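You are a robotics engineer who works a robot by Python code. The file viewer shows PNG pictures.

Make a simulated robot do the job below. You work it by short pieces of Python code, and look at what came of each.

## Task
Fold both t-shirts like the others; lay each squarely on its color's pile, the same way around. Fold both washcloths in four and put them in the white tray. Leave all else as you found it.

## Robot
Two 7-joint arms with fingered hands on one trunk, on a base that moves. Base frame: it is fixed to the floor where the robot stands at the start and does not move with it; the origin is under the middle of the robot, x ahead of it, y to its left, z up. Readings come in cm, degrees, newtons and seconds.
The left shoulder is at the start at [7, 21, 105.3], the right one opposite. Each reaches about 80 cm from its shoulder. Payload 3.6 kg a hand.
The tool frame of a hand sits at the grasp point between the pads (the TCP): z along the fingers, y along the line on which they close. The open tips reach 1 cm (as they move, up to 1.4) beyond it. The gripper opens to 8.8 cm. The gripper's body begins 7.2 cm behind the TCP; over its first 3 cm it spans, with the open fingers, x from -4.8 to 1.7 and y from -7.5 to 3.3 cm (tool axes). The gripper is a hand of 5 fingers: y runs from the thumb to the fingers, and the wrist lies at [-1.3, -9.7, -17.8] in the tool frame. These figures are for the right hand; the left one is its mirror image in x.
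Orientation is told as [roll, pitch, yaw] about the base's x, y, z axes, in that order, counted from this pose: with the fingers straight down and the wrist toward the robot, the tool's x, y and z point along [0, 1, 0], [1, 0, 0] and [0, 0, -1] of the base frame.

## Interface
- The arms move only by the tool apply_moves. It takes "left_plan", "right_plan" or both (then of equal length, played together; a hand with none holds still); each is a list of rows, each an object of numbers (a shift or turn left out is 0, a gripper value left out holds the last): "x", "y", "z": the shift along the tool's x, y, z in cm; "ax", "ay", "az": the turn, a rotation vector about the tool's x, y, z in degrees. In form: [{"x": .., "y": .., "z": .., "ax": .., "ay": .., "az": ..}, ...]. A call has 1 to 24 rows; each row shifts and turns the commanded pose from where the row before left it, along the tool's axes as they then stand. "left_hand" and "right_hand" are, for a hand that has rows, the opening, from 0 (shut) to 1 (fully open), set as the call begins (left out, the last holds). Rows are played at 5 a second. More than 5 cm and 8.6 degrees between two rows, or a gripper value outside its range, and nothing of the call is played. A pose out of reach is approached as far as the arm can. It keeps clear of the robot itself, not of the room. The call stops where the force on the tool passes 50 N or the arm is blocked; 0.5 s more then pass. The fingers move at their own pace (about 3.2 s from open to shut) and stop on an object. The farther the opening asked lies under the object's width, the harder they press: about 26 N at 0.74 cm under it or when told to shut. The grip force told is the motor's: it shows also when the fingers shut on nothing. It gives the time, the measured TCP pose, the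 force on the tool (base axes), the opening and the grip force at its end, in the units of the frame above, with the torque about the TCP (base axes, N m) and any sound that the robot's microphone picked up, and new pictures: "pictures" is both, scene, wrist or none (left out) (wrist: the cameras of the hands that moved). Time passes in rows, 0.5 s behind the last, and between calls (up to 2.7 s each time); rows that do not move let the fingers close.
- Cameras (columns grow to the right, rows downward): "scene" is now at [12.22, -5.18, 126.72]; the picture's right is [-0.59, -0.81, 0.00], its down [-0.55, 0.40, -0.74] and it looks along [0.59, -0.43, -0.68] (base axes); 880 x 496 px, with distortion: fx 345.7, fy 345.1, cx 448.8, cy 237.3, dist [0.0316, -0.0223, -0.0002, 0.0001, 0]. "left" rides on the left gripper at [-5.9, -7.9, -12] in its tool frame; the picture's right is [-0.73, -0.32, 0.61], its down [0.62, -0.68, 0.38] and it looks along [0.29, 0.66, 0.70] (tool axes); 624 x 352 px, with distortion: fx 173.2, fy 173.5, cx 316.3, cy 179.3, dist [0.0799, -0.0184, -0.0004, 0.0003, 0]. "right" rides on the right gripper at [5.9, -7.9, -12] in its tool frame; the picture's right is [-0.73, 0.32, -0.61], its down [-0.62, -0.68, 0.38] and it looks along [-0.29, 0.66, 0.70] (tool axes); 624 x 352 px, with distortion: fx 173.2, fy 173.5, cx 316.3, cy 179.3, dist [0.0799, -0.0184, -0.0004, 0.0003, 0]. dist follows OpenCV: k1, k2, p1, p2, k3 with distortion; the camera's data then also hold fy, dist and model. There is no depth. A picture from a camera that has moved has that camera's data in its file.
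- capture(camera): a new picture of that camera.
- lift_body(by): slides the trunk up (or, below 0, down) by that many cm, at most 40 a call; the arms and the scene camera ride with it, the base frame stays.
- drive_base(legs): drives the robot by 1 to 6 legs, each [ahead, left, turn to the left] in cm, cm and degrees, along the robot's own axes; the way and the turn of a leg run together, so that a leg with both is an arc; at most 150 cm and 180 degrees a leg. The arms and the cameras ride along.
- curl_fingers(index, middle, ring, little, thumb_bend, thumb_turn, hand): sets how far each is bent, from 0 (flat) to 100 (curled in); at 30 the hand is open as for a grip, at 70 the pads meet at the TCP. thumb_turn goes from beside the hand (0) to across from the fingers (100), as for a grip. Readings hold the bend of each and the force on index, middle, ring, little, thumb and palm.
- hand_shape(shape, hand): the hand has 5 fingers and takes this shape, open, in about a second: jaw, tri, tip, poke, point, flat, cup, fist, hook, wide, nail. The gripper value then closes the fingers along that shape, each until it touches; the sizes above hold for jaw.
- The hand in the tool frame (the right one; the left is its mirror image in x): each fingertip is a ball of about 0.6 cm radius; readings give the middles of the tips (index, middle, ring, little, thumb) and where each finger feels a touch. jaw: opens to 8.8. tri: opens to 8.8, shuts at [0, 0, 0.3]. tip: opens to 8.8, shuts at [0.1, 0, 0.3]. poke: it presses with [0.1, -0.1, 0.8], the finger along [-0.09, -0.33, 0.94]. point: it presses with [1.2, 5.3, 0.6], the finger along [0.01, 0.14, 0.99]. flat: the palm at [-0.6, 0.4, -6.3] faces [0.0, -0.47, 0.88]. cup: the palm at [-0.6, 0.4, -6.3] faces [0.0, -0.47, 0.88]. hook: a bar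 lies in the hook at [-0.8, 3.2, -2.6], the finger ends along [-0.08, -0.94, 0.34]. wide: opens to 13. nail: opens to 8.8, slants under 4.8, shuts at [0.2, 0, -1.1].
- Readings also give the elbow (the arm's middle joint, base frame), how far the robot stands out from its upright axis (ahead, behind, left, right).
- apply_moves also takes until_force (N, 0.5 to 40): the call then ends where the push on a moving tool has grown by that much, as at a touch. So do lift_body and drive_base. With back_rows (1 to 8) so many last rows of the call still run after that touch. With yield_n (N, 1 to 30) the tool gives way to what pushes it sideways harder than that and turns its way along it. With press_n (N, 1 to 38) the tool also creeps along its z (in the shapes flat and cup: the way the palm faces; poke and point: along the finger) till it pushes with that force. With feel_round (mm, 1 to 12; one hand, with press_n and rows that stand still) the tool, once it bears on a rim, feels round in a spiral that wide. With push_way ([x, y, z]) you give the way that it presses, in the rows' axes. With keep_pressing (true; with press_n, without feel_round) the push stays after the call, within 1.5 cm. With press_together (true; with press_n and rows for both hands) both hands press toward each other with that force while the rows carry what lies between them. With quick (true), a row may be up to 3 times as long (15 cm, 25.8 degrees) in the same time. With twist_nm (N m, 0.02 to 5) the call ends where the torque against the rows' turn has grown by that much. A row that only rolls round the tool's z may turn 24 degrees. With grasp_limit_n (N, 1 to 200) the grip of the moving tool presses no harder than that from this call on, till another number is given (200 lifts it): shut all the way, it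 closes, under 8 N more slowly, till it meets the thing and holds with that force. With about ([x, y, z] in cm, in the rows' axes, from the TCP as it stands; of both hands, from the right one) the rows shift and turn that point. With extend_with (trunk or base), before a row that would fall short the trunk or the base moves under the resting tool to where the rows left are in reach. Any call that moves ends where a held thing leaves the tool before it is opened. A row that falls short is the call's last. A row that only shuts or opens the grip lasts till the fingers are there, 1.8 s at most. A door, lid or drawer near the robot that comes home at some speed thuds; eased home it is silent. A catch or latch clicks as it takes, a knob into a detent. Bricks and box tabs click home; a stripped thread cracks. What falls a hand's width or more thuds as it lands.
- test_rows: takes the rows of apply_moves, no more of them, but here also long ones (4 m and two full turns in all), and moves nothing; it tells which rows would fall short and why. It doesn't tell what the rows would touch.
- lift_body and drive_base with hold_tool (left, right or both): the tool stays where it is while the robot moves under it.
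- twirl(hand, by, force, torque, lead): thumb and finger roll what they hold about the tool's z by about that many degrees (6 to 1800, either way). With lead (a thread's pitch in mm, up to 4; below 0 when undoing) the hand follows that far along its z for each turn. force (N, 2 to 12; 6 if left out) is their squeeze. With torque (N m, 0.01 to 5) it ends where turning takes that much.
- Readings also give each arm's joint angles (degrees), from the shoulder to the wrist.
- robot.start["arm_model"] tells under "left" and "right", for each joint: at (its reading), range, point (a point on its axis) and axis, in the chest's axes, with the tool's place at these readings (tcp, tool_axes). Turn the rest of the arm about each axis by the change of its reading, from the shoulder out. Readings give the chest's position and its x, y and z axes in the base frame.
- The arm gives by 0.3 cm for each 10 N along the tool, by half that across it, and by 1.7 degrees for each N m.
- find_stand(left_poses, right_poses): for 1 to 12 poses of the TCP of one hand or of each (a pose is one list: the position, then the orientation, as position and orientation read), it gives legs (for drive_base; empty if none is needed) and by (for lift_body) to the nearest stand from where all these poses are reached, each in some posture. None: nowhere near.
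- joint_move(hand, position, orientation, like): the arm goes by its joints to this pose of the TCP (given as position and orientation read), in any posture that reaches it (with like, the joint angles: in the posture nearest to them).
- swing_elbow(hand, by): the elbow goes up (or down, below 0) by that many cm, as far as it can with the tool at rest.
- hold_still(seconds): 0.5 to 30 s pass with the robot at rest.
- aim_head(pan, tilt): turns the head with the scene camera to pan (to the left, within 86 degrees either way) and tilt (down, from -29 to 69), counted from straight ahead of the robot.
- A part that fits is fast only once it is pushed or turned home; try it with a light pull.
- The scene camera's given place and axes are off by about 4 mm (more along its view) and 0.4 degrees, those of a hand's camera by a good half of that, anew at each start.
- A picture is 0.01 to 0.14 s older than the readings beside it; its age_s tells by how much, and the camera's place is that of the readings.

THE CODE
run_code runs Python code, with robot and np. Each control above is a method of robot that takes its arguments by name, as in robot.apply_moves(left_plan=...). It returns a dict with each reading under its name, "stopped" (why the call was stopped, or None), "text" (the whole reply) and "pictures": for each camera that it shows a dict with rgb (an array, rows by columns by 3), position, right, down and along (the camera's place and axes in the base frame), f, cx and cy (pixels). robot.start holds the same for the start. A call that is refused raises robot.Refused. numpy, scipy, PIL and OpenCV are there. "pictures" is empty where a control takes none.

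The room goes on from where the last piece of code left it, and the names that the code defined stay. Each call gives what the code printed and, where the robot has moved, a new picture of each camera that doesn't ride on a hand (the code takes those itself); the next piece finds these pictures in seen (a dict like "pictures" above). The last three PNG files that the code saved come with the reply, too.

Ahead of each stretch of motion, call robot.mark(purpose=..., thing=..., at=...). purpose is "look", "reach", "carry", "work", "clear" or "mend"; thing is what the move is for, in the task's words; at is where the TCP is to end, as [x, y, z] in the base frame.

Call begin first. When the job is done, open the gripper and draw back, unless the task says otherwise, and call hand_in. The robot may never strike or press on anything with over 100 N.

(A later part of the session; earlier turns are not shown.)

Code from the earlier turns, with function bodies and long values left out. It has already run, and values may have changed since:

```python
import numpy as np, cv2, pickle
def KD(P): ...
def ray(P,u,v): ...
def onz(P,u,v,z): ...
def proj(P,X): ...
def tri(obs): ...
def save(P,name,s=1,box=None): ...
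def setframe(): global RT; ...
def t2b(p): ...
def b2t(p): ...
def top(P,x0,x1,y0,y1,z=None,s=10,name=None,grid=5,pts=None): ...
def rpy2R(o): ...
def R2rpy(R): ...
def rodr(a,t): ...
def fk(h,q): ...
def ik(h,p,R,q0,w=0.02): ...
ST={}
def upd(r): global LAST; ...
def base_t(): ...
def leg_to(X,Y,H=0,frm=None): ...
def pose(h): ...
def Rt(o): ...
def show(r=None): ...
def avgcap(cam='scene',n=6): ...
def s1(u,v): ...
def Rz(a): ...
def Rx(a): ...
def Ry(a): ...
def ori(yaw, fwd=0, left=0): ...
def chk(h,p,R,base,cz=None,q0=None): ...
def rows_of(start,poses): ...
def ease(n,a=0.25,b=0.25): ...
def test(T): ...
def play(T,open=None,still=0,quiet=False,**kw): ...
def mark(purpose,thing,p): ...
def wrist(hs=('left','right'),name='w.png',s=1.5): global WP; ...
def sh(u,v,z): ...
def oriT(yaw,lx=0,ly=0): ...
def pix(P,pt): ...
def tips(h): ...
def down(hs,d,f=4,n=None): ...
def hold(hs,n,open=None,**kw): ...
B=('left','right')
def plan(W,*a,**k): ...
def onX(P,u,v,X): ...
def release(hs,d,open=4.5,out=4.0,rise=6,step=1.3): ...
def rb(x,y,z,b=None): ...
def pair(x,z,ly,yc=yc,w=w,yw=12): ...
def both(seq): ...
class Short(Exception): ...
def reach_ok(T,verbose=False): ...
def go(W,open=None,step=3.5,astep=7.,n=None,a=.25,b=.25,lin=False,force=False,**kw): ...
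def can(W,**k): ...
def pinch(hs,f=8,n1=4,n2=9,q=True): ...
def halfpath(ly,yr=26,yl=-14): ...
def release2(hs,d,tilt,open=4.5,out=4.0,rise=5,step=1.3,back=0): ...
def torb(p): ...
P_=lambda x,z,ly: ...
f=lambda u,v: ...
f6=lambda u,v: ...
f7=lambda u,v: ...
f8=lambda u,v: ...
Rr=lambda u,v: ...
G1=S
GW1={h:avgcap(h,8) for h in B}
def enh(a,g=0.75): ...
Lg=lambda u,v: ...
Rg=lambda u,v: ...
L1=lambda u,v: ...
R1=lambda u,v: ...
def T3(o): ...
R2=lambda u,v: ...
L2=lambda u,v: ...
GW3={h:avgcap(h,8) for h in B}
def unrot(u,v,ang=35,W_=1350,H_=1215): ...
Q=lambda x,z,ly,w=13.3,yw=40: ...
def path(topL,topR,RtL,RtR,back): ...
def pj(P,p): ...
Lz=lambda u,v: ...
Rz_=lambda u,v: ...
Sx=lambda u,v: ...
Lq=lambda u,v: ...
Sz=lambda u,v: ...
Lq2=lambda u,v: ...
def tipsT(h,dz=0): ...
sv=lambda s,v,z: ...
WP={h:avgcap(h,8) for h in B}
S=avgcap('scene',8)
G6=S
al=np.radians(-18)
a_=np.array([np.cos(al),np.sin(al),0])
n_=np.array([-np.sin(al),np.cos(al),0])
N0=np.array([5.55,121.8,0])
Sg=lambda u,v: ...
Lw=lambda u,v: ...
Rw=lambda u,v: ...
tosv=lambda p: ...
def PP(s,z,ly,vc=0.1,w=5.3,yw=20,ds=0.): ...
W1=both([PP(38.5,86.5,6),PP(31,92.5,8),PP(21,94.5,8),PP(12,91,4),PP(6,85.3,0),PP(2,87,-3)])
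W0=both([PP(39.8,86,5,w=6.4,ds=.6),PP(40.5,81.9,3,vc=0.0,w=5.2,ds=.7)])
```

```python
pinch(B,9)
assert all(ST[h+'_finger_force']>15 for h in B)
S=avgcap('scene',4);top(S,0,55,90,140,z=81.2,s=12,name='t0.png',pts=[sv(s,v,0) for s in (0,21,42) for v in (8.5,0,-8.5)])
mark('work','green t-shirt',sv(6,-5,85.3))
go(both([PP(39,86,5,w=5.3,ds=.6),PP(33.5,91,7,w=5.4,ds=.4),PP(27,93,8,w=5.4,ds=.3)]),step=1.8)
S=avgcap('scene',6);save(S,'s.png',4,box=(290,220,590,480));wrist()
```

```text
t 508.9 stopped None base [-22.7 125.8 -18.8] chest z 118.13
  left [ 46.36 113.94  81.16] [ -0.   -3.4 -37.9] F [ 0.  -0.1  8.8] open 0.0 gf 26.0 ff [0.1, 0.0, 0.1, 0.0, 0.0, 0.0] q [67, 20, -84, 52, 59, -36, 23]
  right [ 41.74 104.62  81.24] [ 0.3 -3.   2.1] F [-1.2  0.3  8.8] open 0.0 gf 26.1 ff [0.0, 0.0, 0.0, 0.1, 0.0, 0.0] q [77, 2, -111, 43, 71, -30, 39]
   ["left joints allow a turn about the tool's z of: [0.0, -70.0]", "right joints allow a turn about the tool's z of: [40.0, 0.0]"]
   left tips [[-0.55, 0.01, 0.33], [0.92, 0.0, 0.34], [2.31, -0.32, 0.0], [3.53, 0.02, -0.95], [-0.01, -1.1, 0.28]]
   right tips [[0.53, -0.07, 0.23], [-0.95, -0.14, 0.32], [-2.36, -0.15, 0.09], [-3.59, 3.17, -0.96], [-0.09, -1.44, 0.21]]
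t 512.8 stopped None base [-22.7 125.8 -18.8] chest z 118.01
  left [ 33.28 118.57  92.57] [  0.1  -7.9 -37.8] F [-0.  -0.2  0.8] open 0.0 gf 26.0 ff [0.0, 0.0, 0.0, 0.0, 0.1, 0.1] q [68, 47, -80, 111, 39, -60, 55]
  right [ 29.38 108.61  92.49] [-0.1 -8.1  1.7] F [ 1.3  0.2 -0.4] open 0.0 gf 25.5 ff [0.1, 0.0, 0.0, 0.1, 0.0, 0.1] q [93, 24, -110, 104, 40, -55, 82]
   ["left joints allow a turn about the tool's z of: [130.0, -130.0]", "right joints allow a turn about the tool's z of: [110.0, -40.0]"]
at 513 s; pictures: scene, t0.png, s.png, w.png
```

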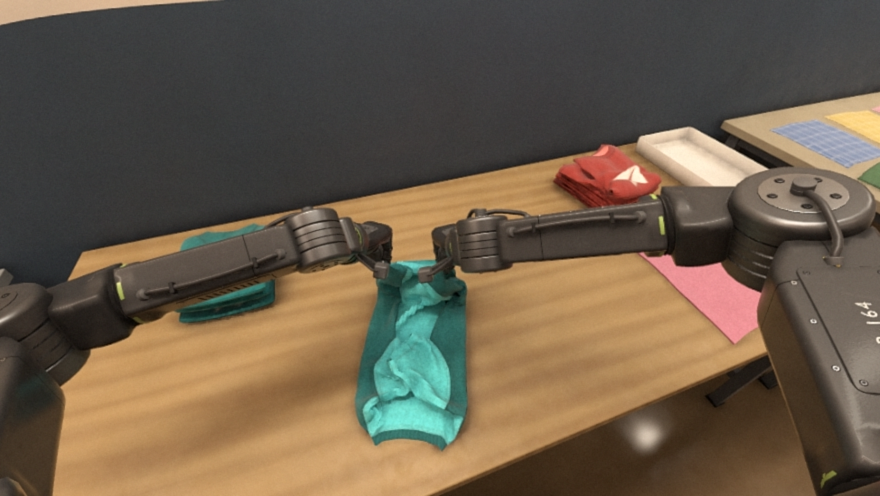

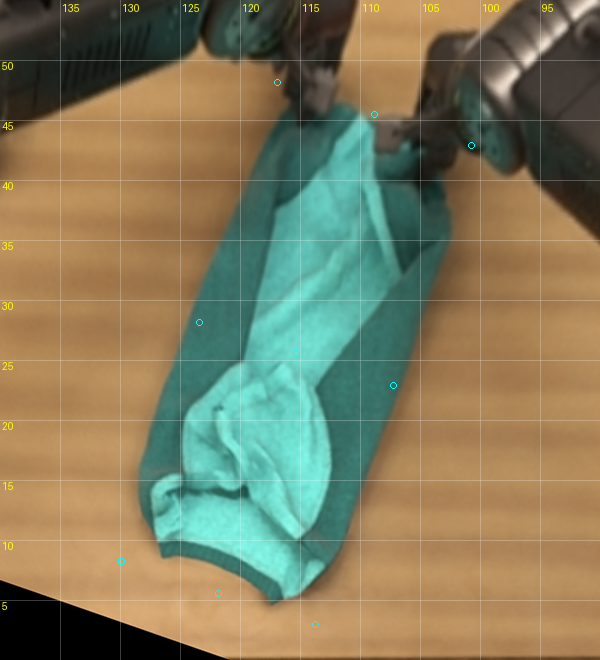

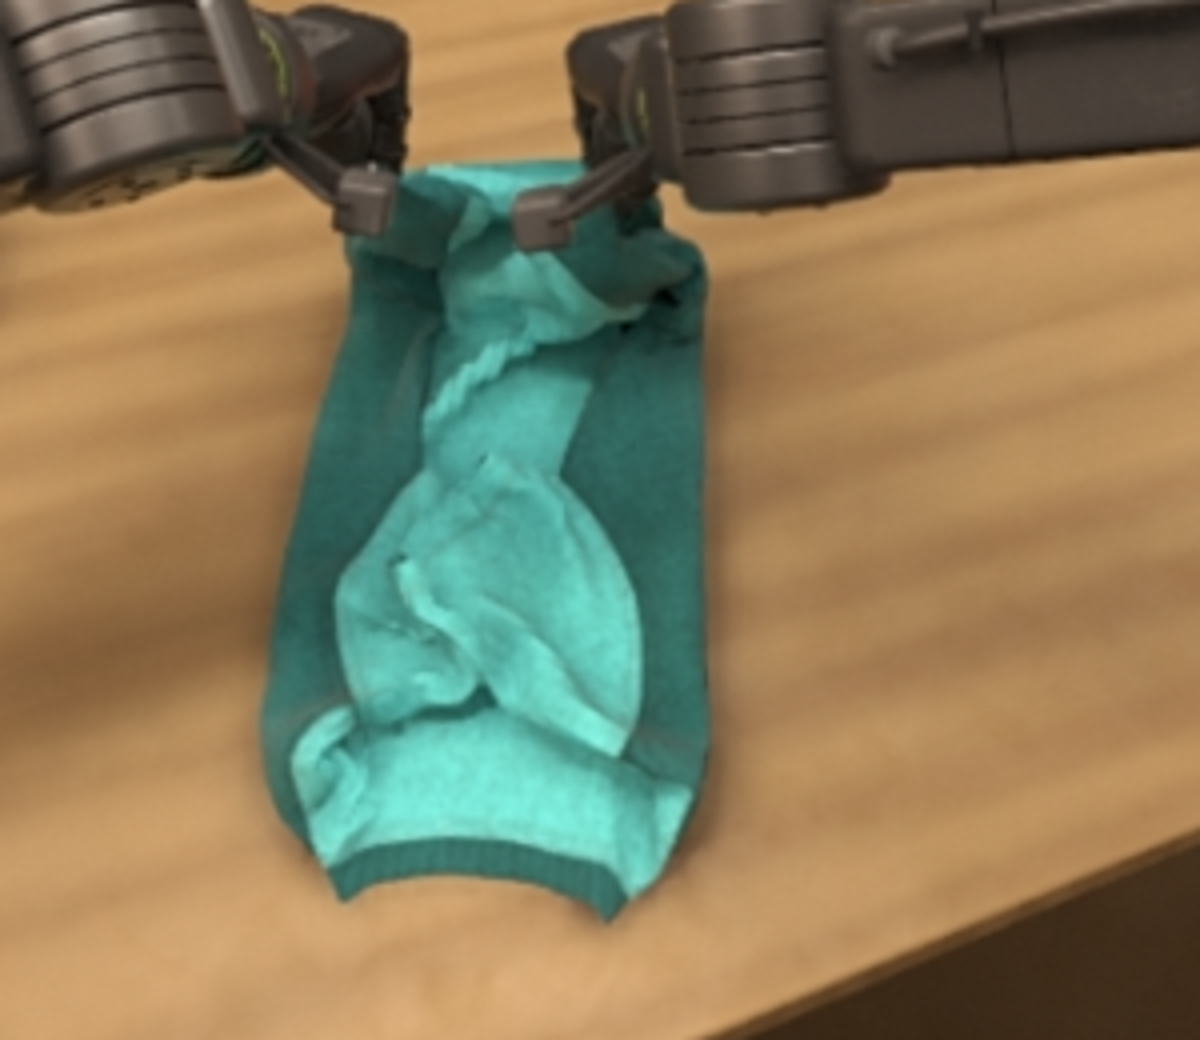

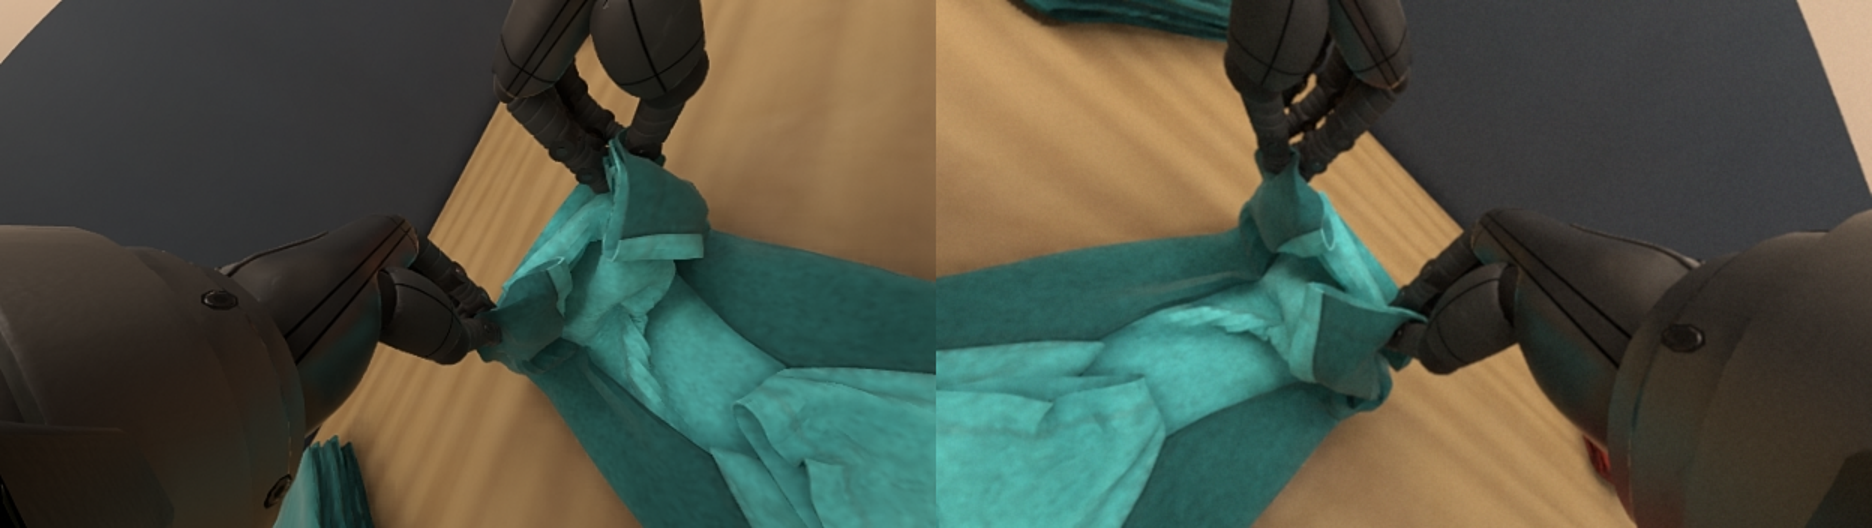

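```python
go(both([PP(25,95,8,w=5.4,ds=.3)]),n=3,quiet=True)
r=upd(robot.drive_base(legs=[[-6.5,1.5*0,0]]));show();H=base_t()[2]
print(tosv(pose('left')[0]),tosv(pose('right')[0]))
W=both([PP(13.5,91.5,3,w=5.4,ds=.2),PP(9.5,87.8,-4,w=5.4,ds=.1),PP(7.5,85.6,-10,w=5.4)])
go(W,step=1.6)
S=avgcap('scene',6);save(S,'s.png',4,box=(290,220,590,480));wrist()
top(S,0,40,100,140,z=81.5,s=16,name='t.png',pts=[sv(s,v,0) for s in (1.2,22.5) for v in (8.5,0,-8.5)]);pass
```

```text
t 515.7 stopped None base [-29.2 127.6 -19. ] chest z 118.27
  left [ 25.4  121.24  94.92] [  0.   -7.7 -38.3] F [-0.2 -0.8  0.2] open 0.0 gf 25.4 ff [0.0, 0.1, 0.0, 0.0, 0.0, 0.0] q [71, 49, -80, 117, 41, -63, 56]
  right [ 21.59 111.12  94.9 ] [ 0.  -7.7  2.1] F [0.6 0.4 0. ] open 0.0 gf 25.8 ff [0.0, 0.0, 0.0, 0.0, 0.0, 0.1] q [96, 26, -109, 110, 42, -58, 83]
[19.   5.6 94.9] [18.6 -5.2 94.9]
t 519.3 stopped None base [-29.2 127.6 -19. ] chest z 118.35
  left [ 14.4  124.72  85.59] [  0.1   9.9 -38. ] F [ 0.9 -0.5  0.6] open 0.0 gf 26.3 ff [0.0, 0.0, 0.2, 0.1, 0.1, 0.0] q [62, 49, -87, 125, 41, -73, 63]
  right [ 10.93 114.45  85.66] [ 0.  10.   1.9] F [-0.2 -0.1 -0.8] open 0.0 gf 25.9 ff [0.1, 0.1, 0.1, 0.0, 0.0, 0.0] q [88, 22, -114, 116, 48, -65, 87]
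   ["left joints allow a turn about the tool's z of: [150.0, -30.0]", "right joints allow a turn about the tool's z of: [30.0, -40.0]"]
at 520 s; pictures: scene, s.png, w.png, t.png
```

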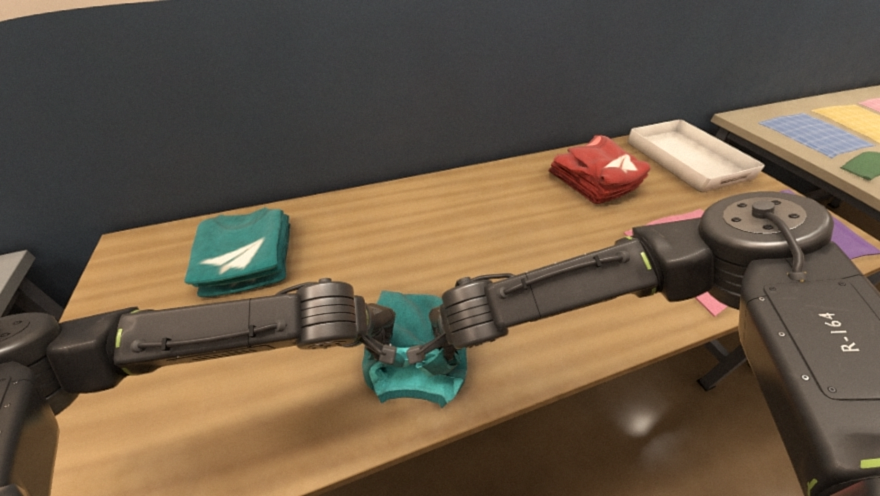

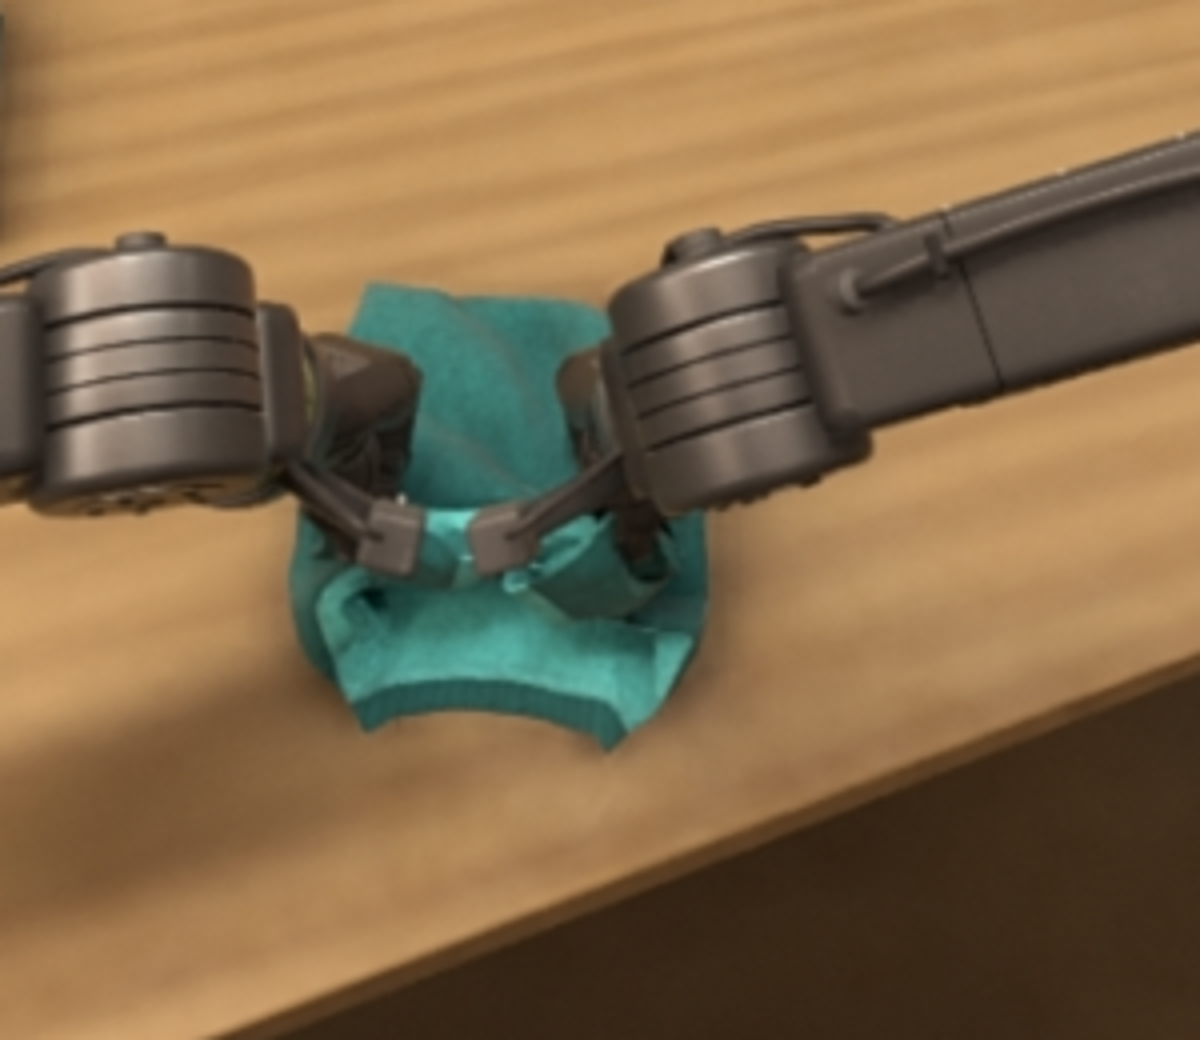

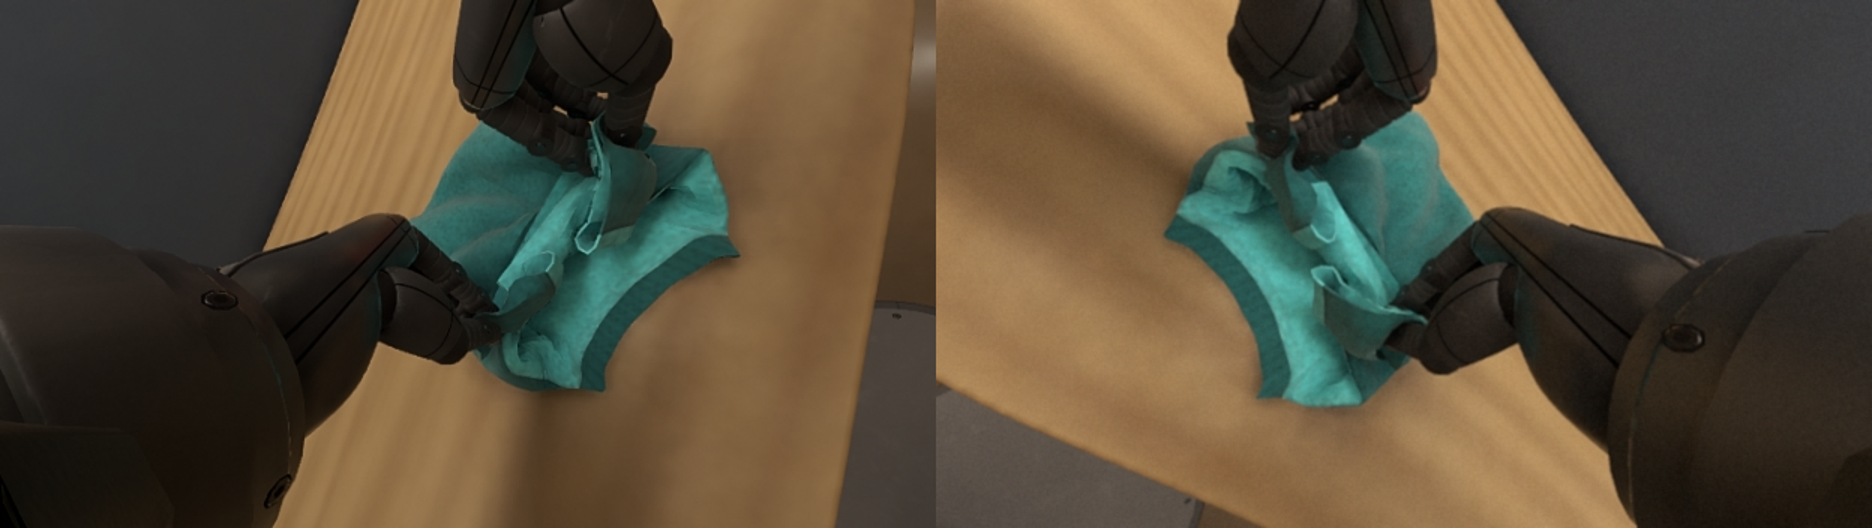

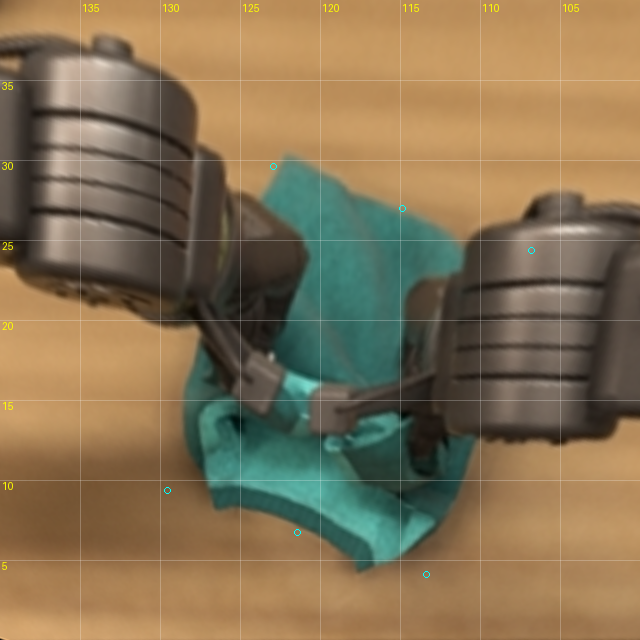

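```python
mark('clear','green t-shirt',sv(14,-12,92))
W=both([PP(7.2,85.2,-10,w=5.5),PP(5.5,84.9,-11,w=5.6),PP(2.5,84.6,-12,w=5.8),PP(0.5,85.2,-12,w=6),PP(1,88.5,-10,w=7),PP(12,92,-3,w=12)])
print(can(W,step=1.5))
go(W,open=3.2,step=1.5,a=.7,b=.2)
S=avgcap('scene',8);G7=S;save(S,'s.png',6,box=(330,270,500,430));wrist()
top(S,0,40,100,140,z=82,s=16,name='t.png',pts=[sv(s,v,0) for s in (1.2,22.5) for v in (8.5,0,-8.5)]);pass
```

```text
19 rows: every row is in reach
True
t 524.8 stopped None base [-29.2 127.6 -19. ] chest z 118.29
  left [ 20.68 129.58  91.99] [  0.    3.2 -38.2] F [ 0.5 -0.3  0.3] open 3.26 gf 0.0 ff [0.0, 0.0, 0.0, 0.0, 0.1, 0.0] q [78, 62, -93, 126, 50, -61, 55]
  right [ 13.34 106.76  92.02] [-0.2  3.2  2.1] F [-0.2 -0.2 -0.4] open 3.2 gf 0.0 ff [0.0, 0.1, 0.0, 0.1, 0.1, 0.0] q [98, 36, -115, 121, 50, -58, 79]
   ["left joints allow a turn about the tool's z of: [140.0, -130.0]", "right joints allow a turn about the tool's z of: [120.0, -30.0]"]
at 525 s; pictures: scene, s.png, w.png, t.png
```

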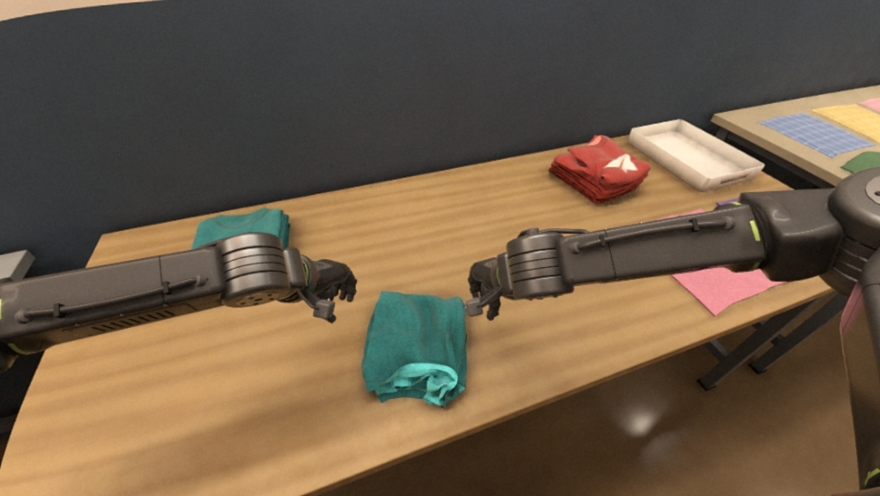

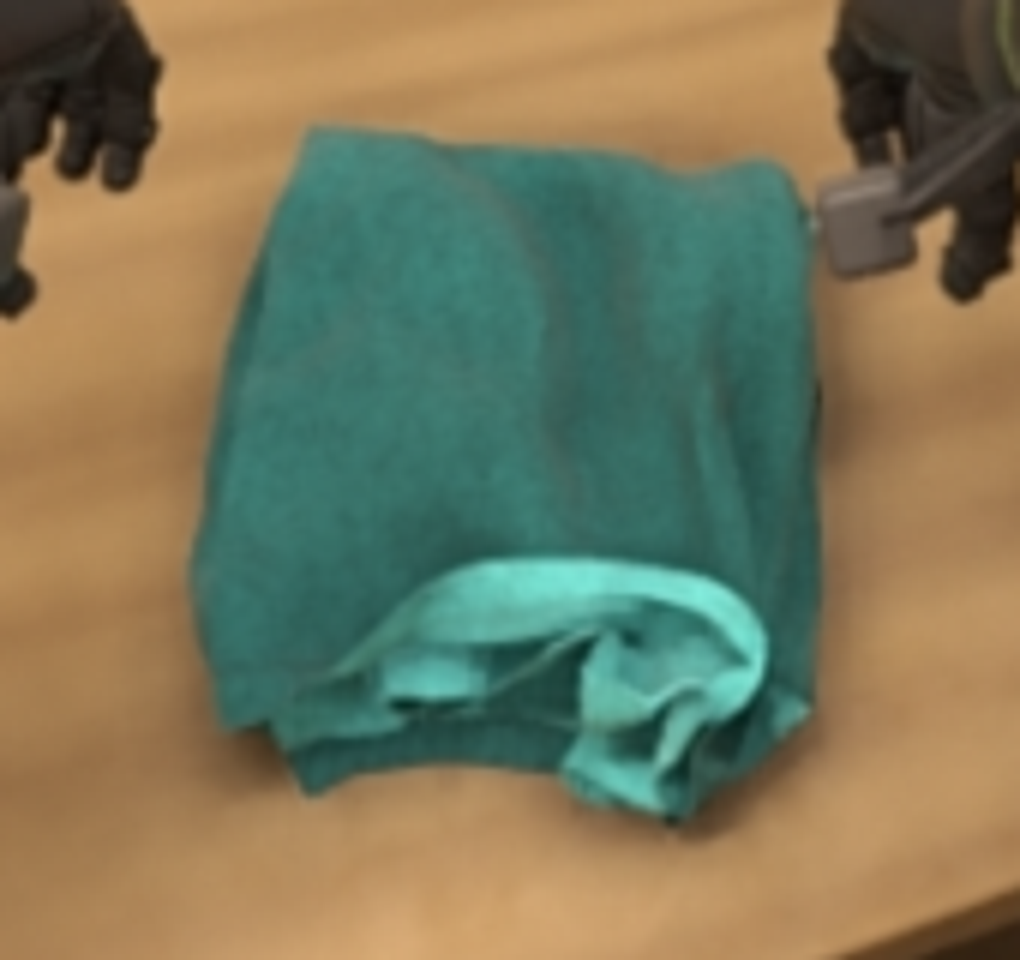

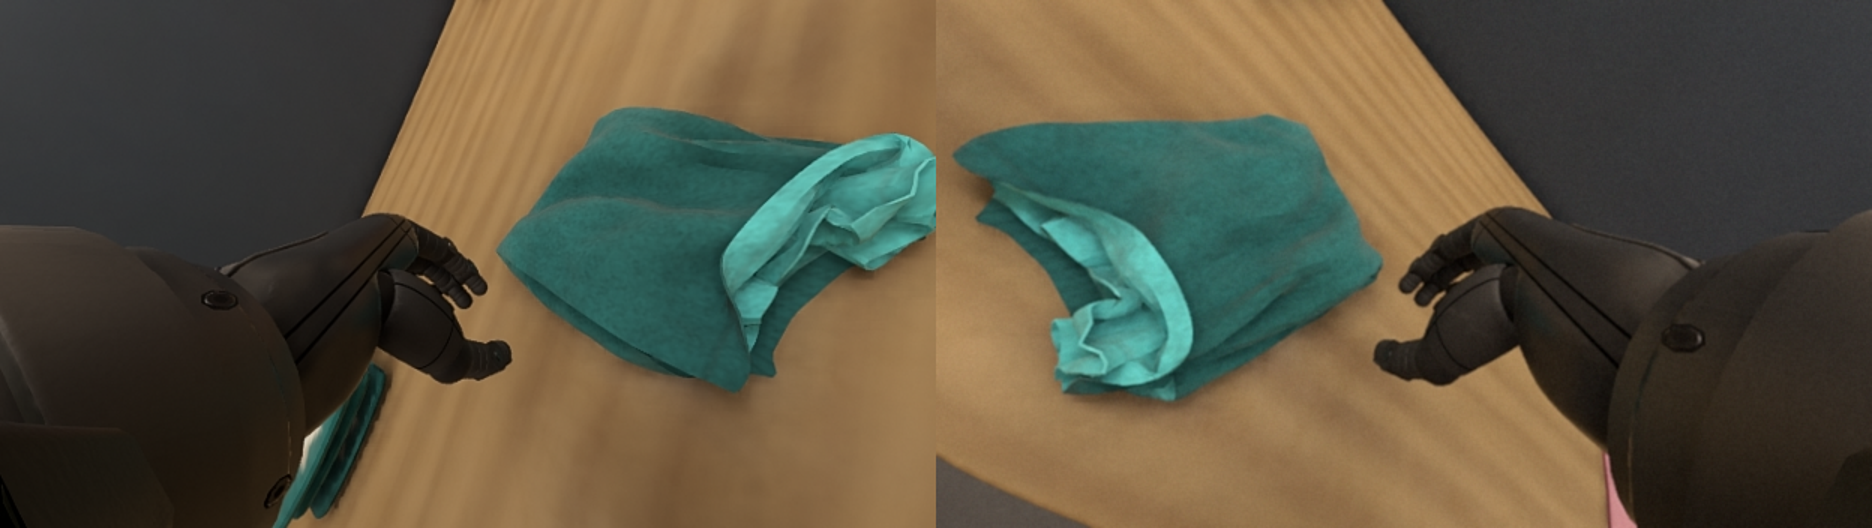

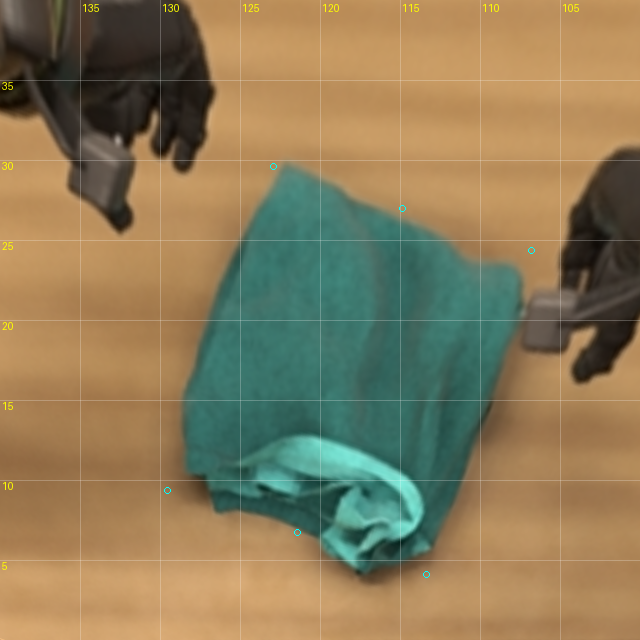

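```python
Sg=lambda u,v:(G7,330+u/6,270+v/6)
for k,o in dict(fl=[Sg(308,130),Lw(498,250),Rw(1272,116)],fr=[Sg(790,172),Lw(620,108),Rw(1382,265)],hl=[Sg(222,725),Lw(738,392),Rw(953,157)],nl=[Sg(312,797),Lw(774,376),Rw(976,217)],
   lipR=[Sg(768,655),Lw(905,136),Rw(1192,350)],lipM=[Sg(480,560),Lw(728,248),Rw(1135,228)],hr=[Sg(680,820),Rw(1062,392)]).items():
    p,e=T3(o);print(k,p,tosv(p),e)
for k,(u,v) in dict(a=(560,148),b=(690,178),c=(450,145)).items(): print(k,tosv(b2t(onz(*Sg(u,v),82.3))))
```

```text
fl [ 25.9 122.9  85.4] [19.   7.3 85.4] [0.94, 0.51, 1.26]
fr [ 20.4 108.   84.7] [18.4 -8.5 84.7] [0.23, 0.47, 0.26]
hl [  9.7 128.1  83.3] [ 2.   7.3 83.3] [0.2, 0.06, 0.2]
nl [  8.3 126.5  80.9] [ 1.2  5.3 80.9] [0.09, 0.07, 0.05]
lipR [  6.7 114.1  84.7] [ 3.5 -7.  84.7] [0.38, 0.54, 0.89]
lipM [ 11.2 120.7  84.9] [ 5.7  0.7 84.9] [0.07, 0.04, 0.07]
hr [  3.9 117.1  82. ] [-0.1 -5.  82. ] [0.21, 0.21]
a [21.5 -0.9 82.3]
b [20.2 -5.2 82.3]
c [21.7  2.9 82.3]
at 525 s; pictures: none, as the robot has not moved
```

```python
for z in (81.5,82.5):
    print(z,'L',tosv(b2t(onz(*Lw(498,250),z))),tosv(b2t(onz(*Lw(548,186),z))),'R',tosv(b2t(onz(*Rw(1382,265),z))),tosv(b2t(onz(*Rw(1360,222),z))),'S',tosv(b2t(onz(*Sg(308,130),z))),tosv(b2t(onz(*Sg(790,172),z))),tosv(b2t(onz(*Sg(812,230),z))))
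mark('reach','green t-shirt',sv(19.5,-6,82))
W0=both([PP(18.5,88,-3,vc=-.4,w=7.5,yw=18,ds=.5),PP(20.0,85.5,-3,vc=-.4,w=5.8,yw=17,ds=.6)])
go(W0,open=5.8,step=2.2)
wrist()
a=top(WP['left'],12,36,104,130,z=82.3,s=25,name='t.png',grid=2,pts=tipsT('left')+tipsT('right'))
a=top(WP['right'],12,36,104,130,z=82.3,s=25,name='t2.png',grid=2,pts=tipsT('left')+tipsT('right'))
```

```text
81.5 L [22.9  7.4 81.5] [22.2 -1.5 81.5] R [21.2 -8.5 81.5] [22.1 -3.2 81.5] S [23.1  7.9 81.5] [21.  -8.6 81.5] [18.6 -9.2 81.5]
82.5 L [22.1  7.4 82.5] [21.3 -1.1 82.5] R [20.4 -8.5 82.5] [21.3 -3.4 82.5] S [22.3  7.7 82.5] [20.2 -8.6 82.5] [17.9 -9.2 82.5]
t 526.9 stopped None base [-29.2 127.6 -19. ] chest z 118.26
  left [ 26.84 120.6   85.57] [  0.    3.  -34.9] F [ 0.7 -0.1  0.2] open 5.65 gf 0.1 ff [0.0, 0.1, 0.1, 0.0, 0.0, 0.0] q [73, 40, -94, 101, 45, -57, 58]
  right [ 22.11 109.96  85.58] [ 0.2  2.8 -0.9] F [-0.1 -0.3 -0.3] open 5.69 gf 0.0 ff [0.0, 0.1, 0.0, 0.1, 0.0, 0.0] q [89, 20, -114, 95, 49, -52, 78]
   ["left joints allow a turn about the tool's z of: [100.0, -110.0]", "right joints allow a turn about the tool's z of: [50.0, -30.0]"]
at 527 s; pictures: scene, w.png, t.png, t2.png
```

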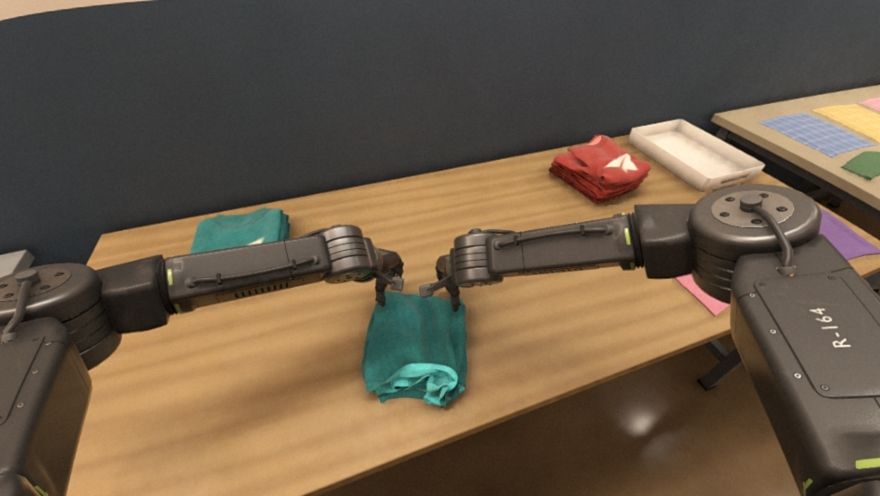

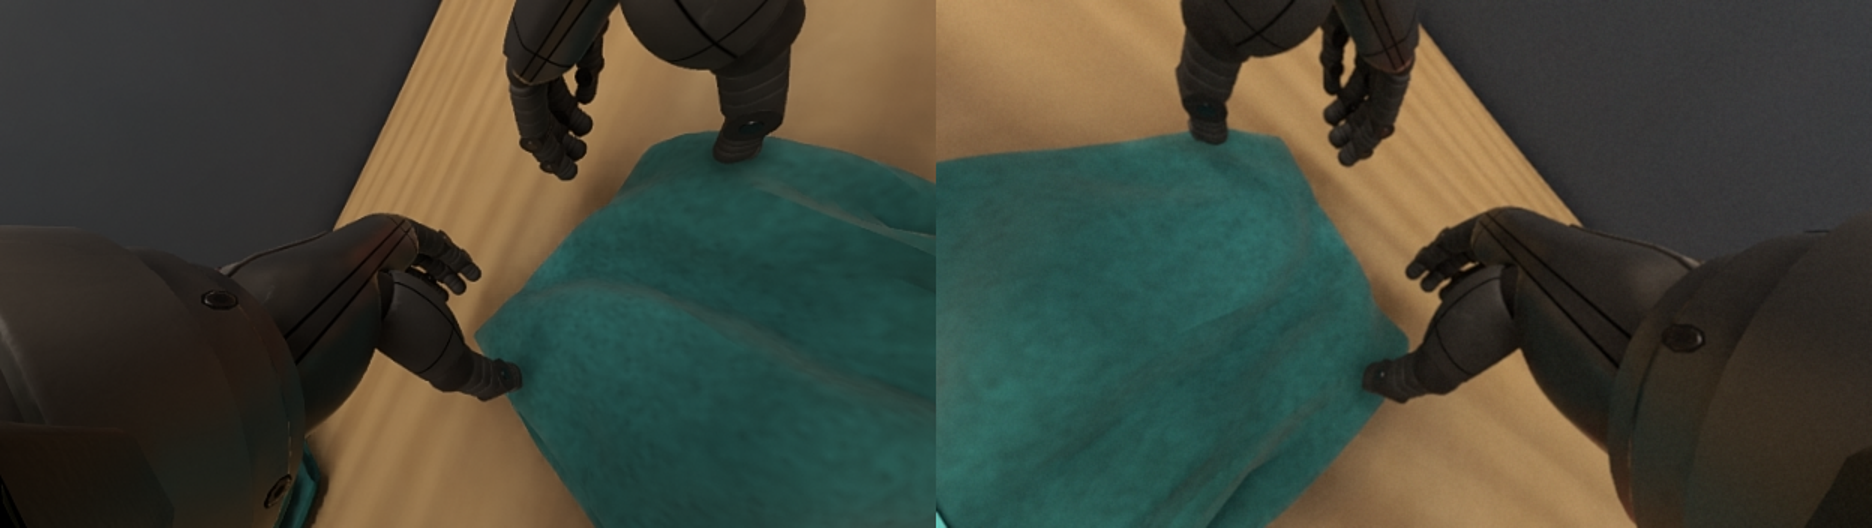

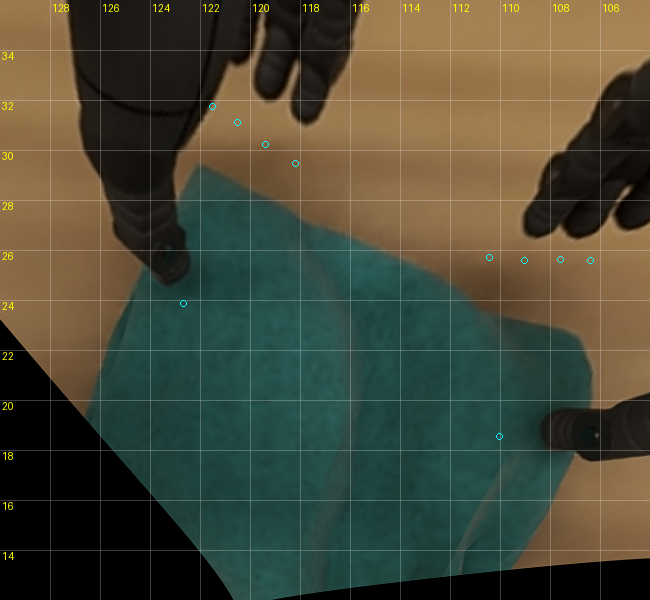

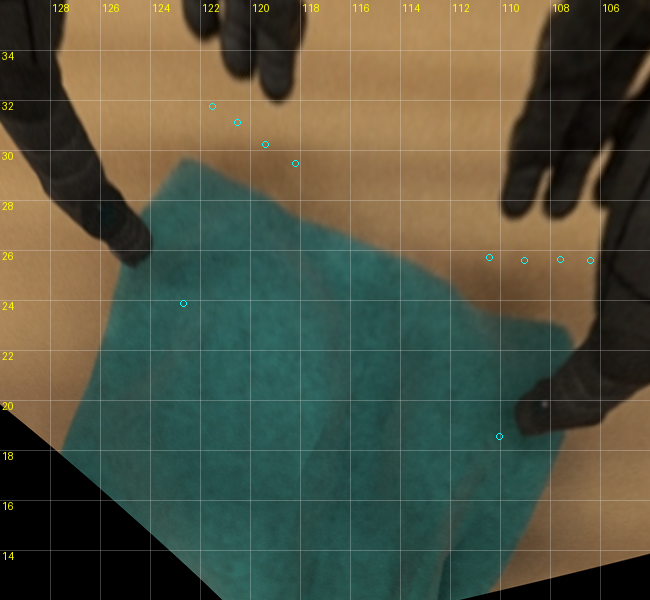

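```python
go({h:[np.array([*pose(h)[0][:2],82.3])] for h in B},n=3,quiet=True)
pinch(B,9)
assert all(ST[h+'_finger_force']>15 for h in B)
mark('carry','green t-shirt',[44,144,88])
W=both([PP(18.5,87,0,vc=-.4,w=5.9,yw=17,ds=.5),PP(13,97,6,vc=-.4,w=5.9,yw=17,ds=.3),PP(14,105,12,vc=-.4,w=5.9,yw=17,ds=.1),PP(18,108.6,15,vc=-.4,w=5.9,yw=17)])
print(can(W,step=2))
go(W,step=2)
S=avgcap('scene',6);save(S,'s.png',3,box=(280,150,580,430));wrist()
```

```text
t 534.8 stopped None base [-29.2 127.6 -19. ] chest z 118.26
  left [ 26.67 120.64  81.24] [ -0.    3.2 -34.8] F [-1.7  0.8  9.2] open 0.0 gf 26.1 ff [0.1, 0.0, 0.0, 0.0, 0.0, 0.0] q [68, 38, -94, 96, 41, -53, 59]
  right [ 21.88 110.02  81.31] [ 0.2  2.9 -1. ] F [-2.1  0.1  9. ] open 0.02 gf 26.0 ff [0.0, 0.0, 0.0, 0.1, 0.1, 0.0] q [83, 19, -115, 90, 44, -49, 79]
   ["left joints allow a turn about the tool's z of: [30.0, -110.0]", "right joints allow a turn about the tool's z of: [50.0, -30.0]"]
   left tips [[-0.44, -0.24, 0.22], [0.87, -0.41, 0.24], [2.32, -0.17, 0.04], [3.55, 2.36, -0.96], [0.01, -1.95, 0.18]]
   right tips [[0.5, -0.38, 0.07], [-0.83, -0.41, 0.18], [-2.28, -0.07, -0.03], [-3.63, 3.35, -1.05], [0.03, -2.06, 0.11]]
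19 rows: every row is in reach
True
t 539.2 stopped None base [-29.2 127.6 -19. ] chest z 118.25
  left [ 24.34 121.65 108.31] [  0.2 -15.5 -35. ] F [-0.9  0.   0.2] open 0.0 gf 26.2 ff [0.0, 0.1, 0.1, 0.0, 0.0, 0.0] q [89, 52, -79, 126, 50, -71, 62]
  right [ 20.81 110.18 108.15] [ -0.1 -15.1  -1.1] F [ 1.4  0.5 -0.4] open 0.0 gf 25.9 ff [0.0, 0.0, 0.1, 0.0, 0.0, 0.0] q [108, 31, -100, 117, 51, -66, 81]
   ["left joints allow a turn about the tool's z of: [140.0, -130.0]", "right joints allow a turn about the tool's z of: [110.0, -140.0]"]
at 540 s; pictures: scene, s.png, w.png
```

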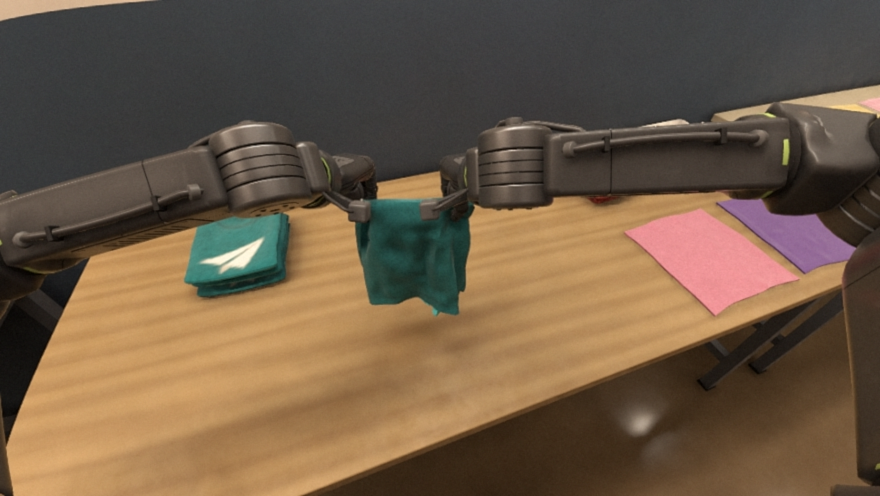

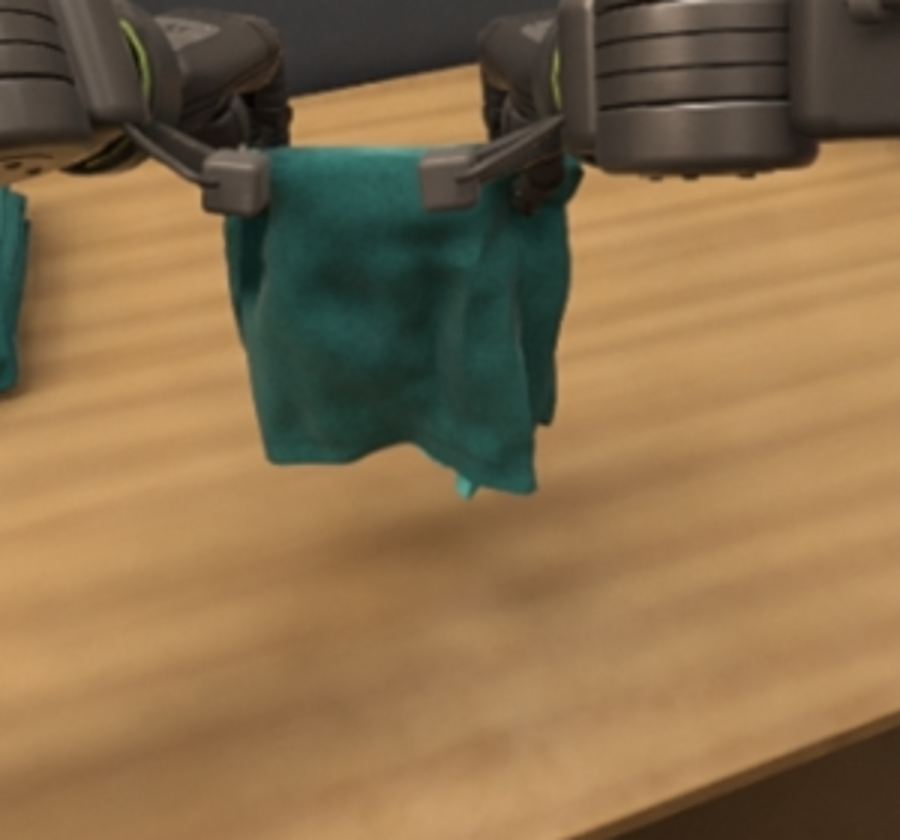

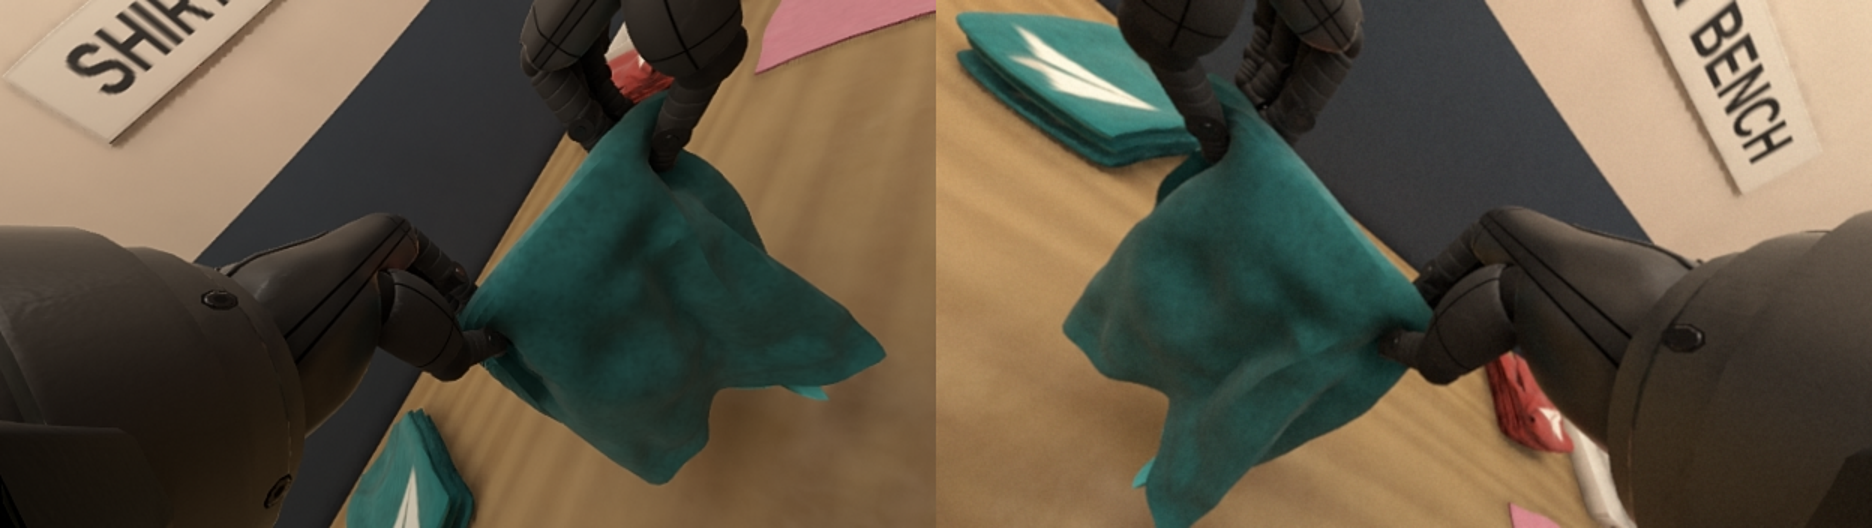

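```python
b0=np.array([-26.1,149.6,-1.])
def torb0(p): return Rz(b0[2]).T@(np.array(p)-[b0[0],b0[1],0])
for z in (15,20,25,30):
    print(z,[torb0(b2t(onz(GW3['left'],u/2.8,v/2.8,z))).round(0).tolist()[:2] for u,v in [(1290,555),(1400,480),(1690,380),(1450,790),(1612,495),(1747,590)]])
Lg=lambda u,v:(GW1['left'],u/1.5,v/1.5);Rg=lambda u,v:(GW1['right'],(u-936)/1.5,v/1.5)
for k,o in dict(nl=[(G1,404.5,246),Lg(528,345),Rg(1211,216)],nr=[(G1,480,246.5),Lg(641,244),Rg(1319,333)],fl=[(G1,410,193),Lg(497,297),Rg(1297,215)],fr=[(G1,477,196),Lg(567,235),Rg(1370,284)]).items(): print(k,*T3(o))
top(G1,32,70,135,165,z=85.7,s=20,name='t.png',grid=2);print(torb(pose('left')[0]),torb(pose('right')[0]))
```

```text
15 [[18.0, -23.0], [2.0, -28.0], [-22.0, -25.0], [21.0, 7.0], [-9.0, -16.0], [-9.0, -4.0]]
20 [[18.0, -21.0], [4.0, -25.0], [-19.0, -23.0], [21.0, 7.0], [-7.0, -14.0], [-7.0, -2.0]]
25 [[19.0, -18.0], [5.0, -22.0], [-17.0, -20.0], [21.0, 8.0], [-5.0, -12.0], [-5.0, -1.0]]
30 [[20.0, -16.0], [7.0, -19.0], [-14.0, -18.0], [22.0, 9.0], [-3.0, -10.0], [-3.0, 0.0]]
nl [ 40.3 158.2  86.2] [0.21, 0.18, 0.17]
nr [ 40.7 141.5  84.9] [0.2, 0.72, 0.84]
fl [ 57.4 158.   87. ] [0.25, 0.17, 0.32]
fr [ 57.6 141.3  86.3] [0.23, 0.22, 0.12]
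[ 52.5860948   11.76035855 108.31      ] [ 52.98352996  -0.22902614 108.15      ]
at 540 s; pictures: t.png
```

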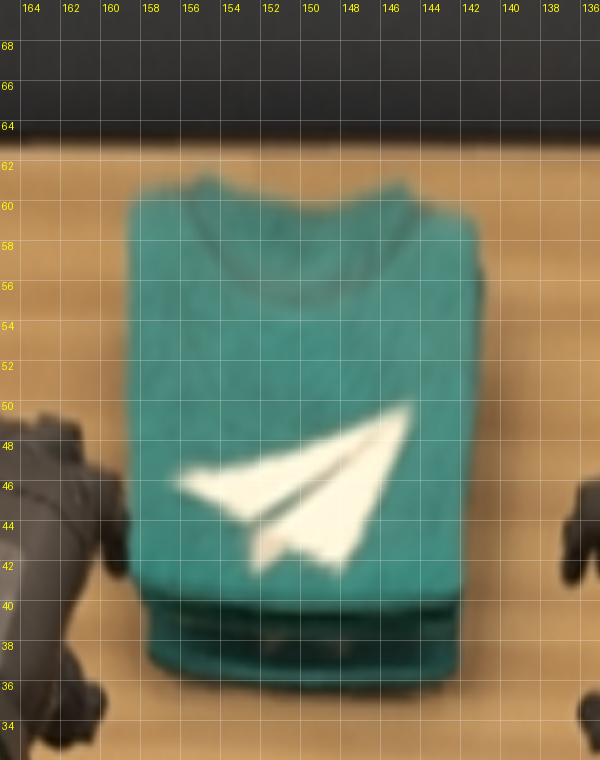

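```python
mark('carry','green t-shirt',[42.5,144,88.5])
r=upd(robot.drive_base(legs=[leg_to(-20.5,145.2,-1)]));show();H=base_t()[2]
pc=torb([50.2,150,86]);print(pc,torb([40,150,86]),torb([60.8,150,86]))
yc=pc[1]+0.3;xf=torb([60.8,150,86])[0]
P_=lambda x,z,ly: pair(x,z,ly,yc=yc,w=5.95,yw=16)
go(both([P_(68,109.5,32),P_(min(xf+1,82.5),109,50)]),step=2.6)
S=avgcap('scene',8);save(S,'s.png',4,box=(330,80,520,300));wrist()
```

```text
t 541.8 stopped None base [-20.2 145.3  -1.1] chest z 118.25
  left [ 32.48 156.15 108.2 ] [ -0.3 -15.4 -16.8] F [-0.3 -0.6  0.3] open 0.0 gf 26.3 ff [0.0, 0.0, 0.0, 0.0, 0.0, 0.1] q [88, 52, -79, 126, 50, -71, 63]
  right [ 32.61 144.2  108.11] [ -0.1 -15.1  16.9] F [ 1.3  1.2 -0.5] open 0.0 gf 25.9 ff [0.0, 0.1, 0.1, 0.1, 0.1, 0.1] q [108, 31, -100, 117, 51, -66, 81]
[70.31475782  6.017091   86.        ] [60.11663756  5.82127709 86.        ] [80.91280437  6.22058389 86.        ]
t 545.9 stopped None base [-20.2 145.3  -1.1] chest z 118.2
  left [ 61.86 155.88 109.01] [  0.3 -49.9 -17.4] F [-2.5  0.   1. ] open 0.0 gf 26.3 ff [0.1, 0.0, 0.1, 0.0, 0.0, 0.0] q [75, 22, -68, 54, 11, -15, 57]
  right [ 61.68 143.96 109.01] [ -0.2 -49.9  15.3] F [2.8 1.5 1. ] open 0.0 gf 25.9 ff [0.0, 0.0, 0.1, 0.0, 0.0, 0.0] q [84, 6, -88, 43, -5, -20, 92]
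   ["left joints allow a turn about the tool's z of: [40.0, -90.0]", "right joints allow a turn about the tool's z of: [50.0, -30.0]"]
at 546 s; pictures: scene, s.png, w.png
```

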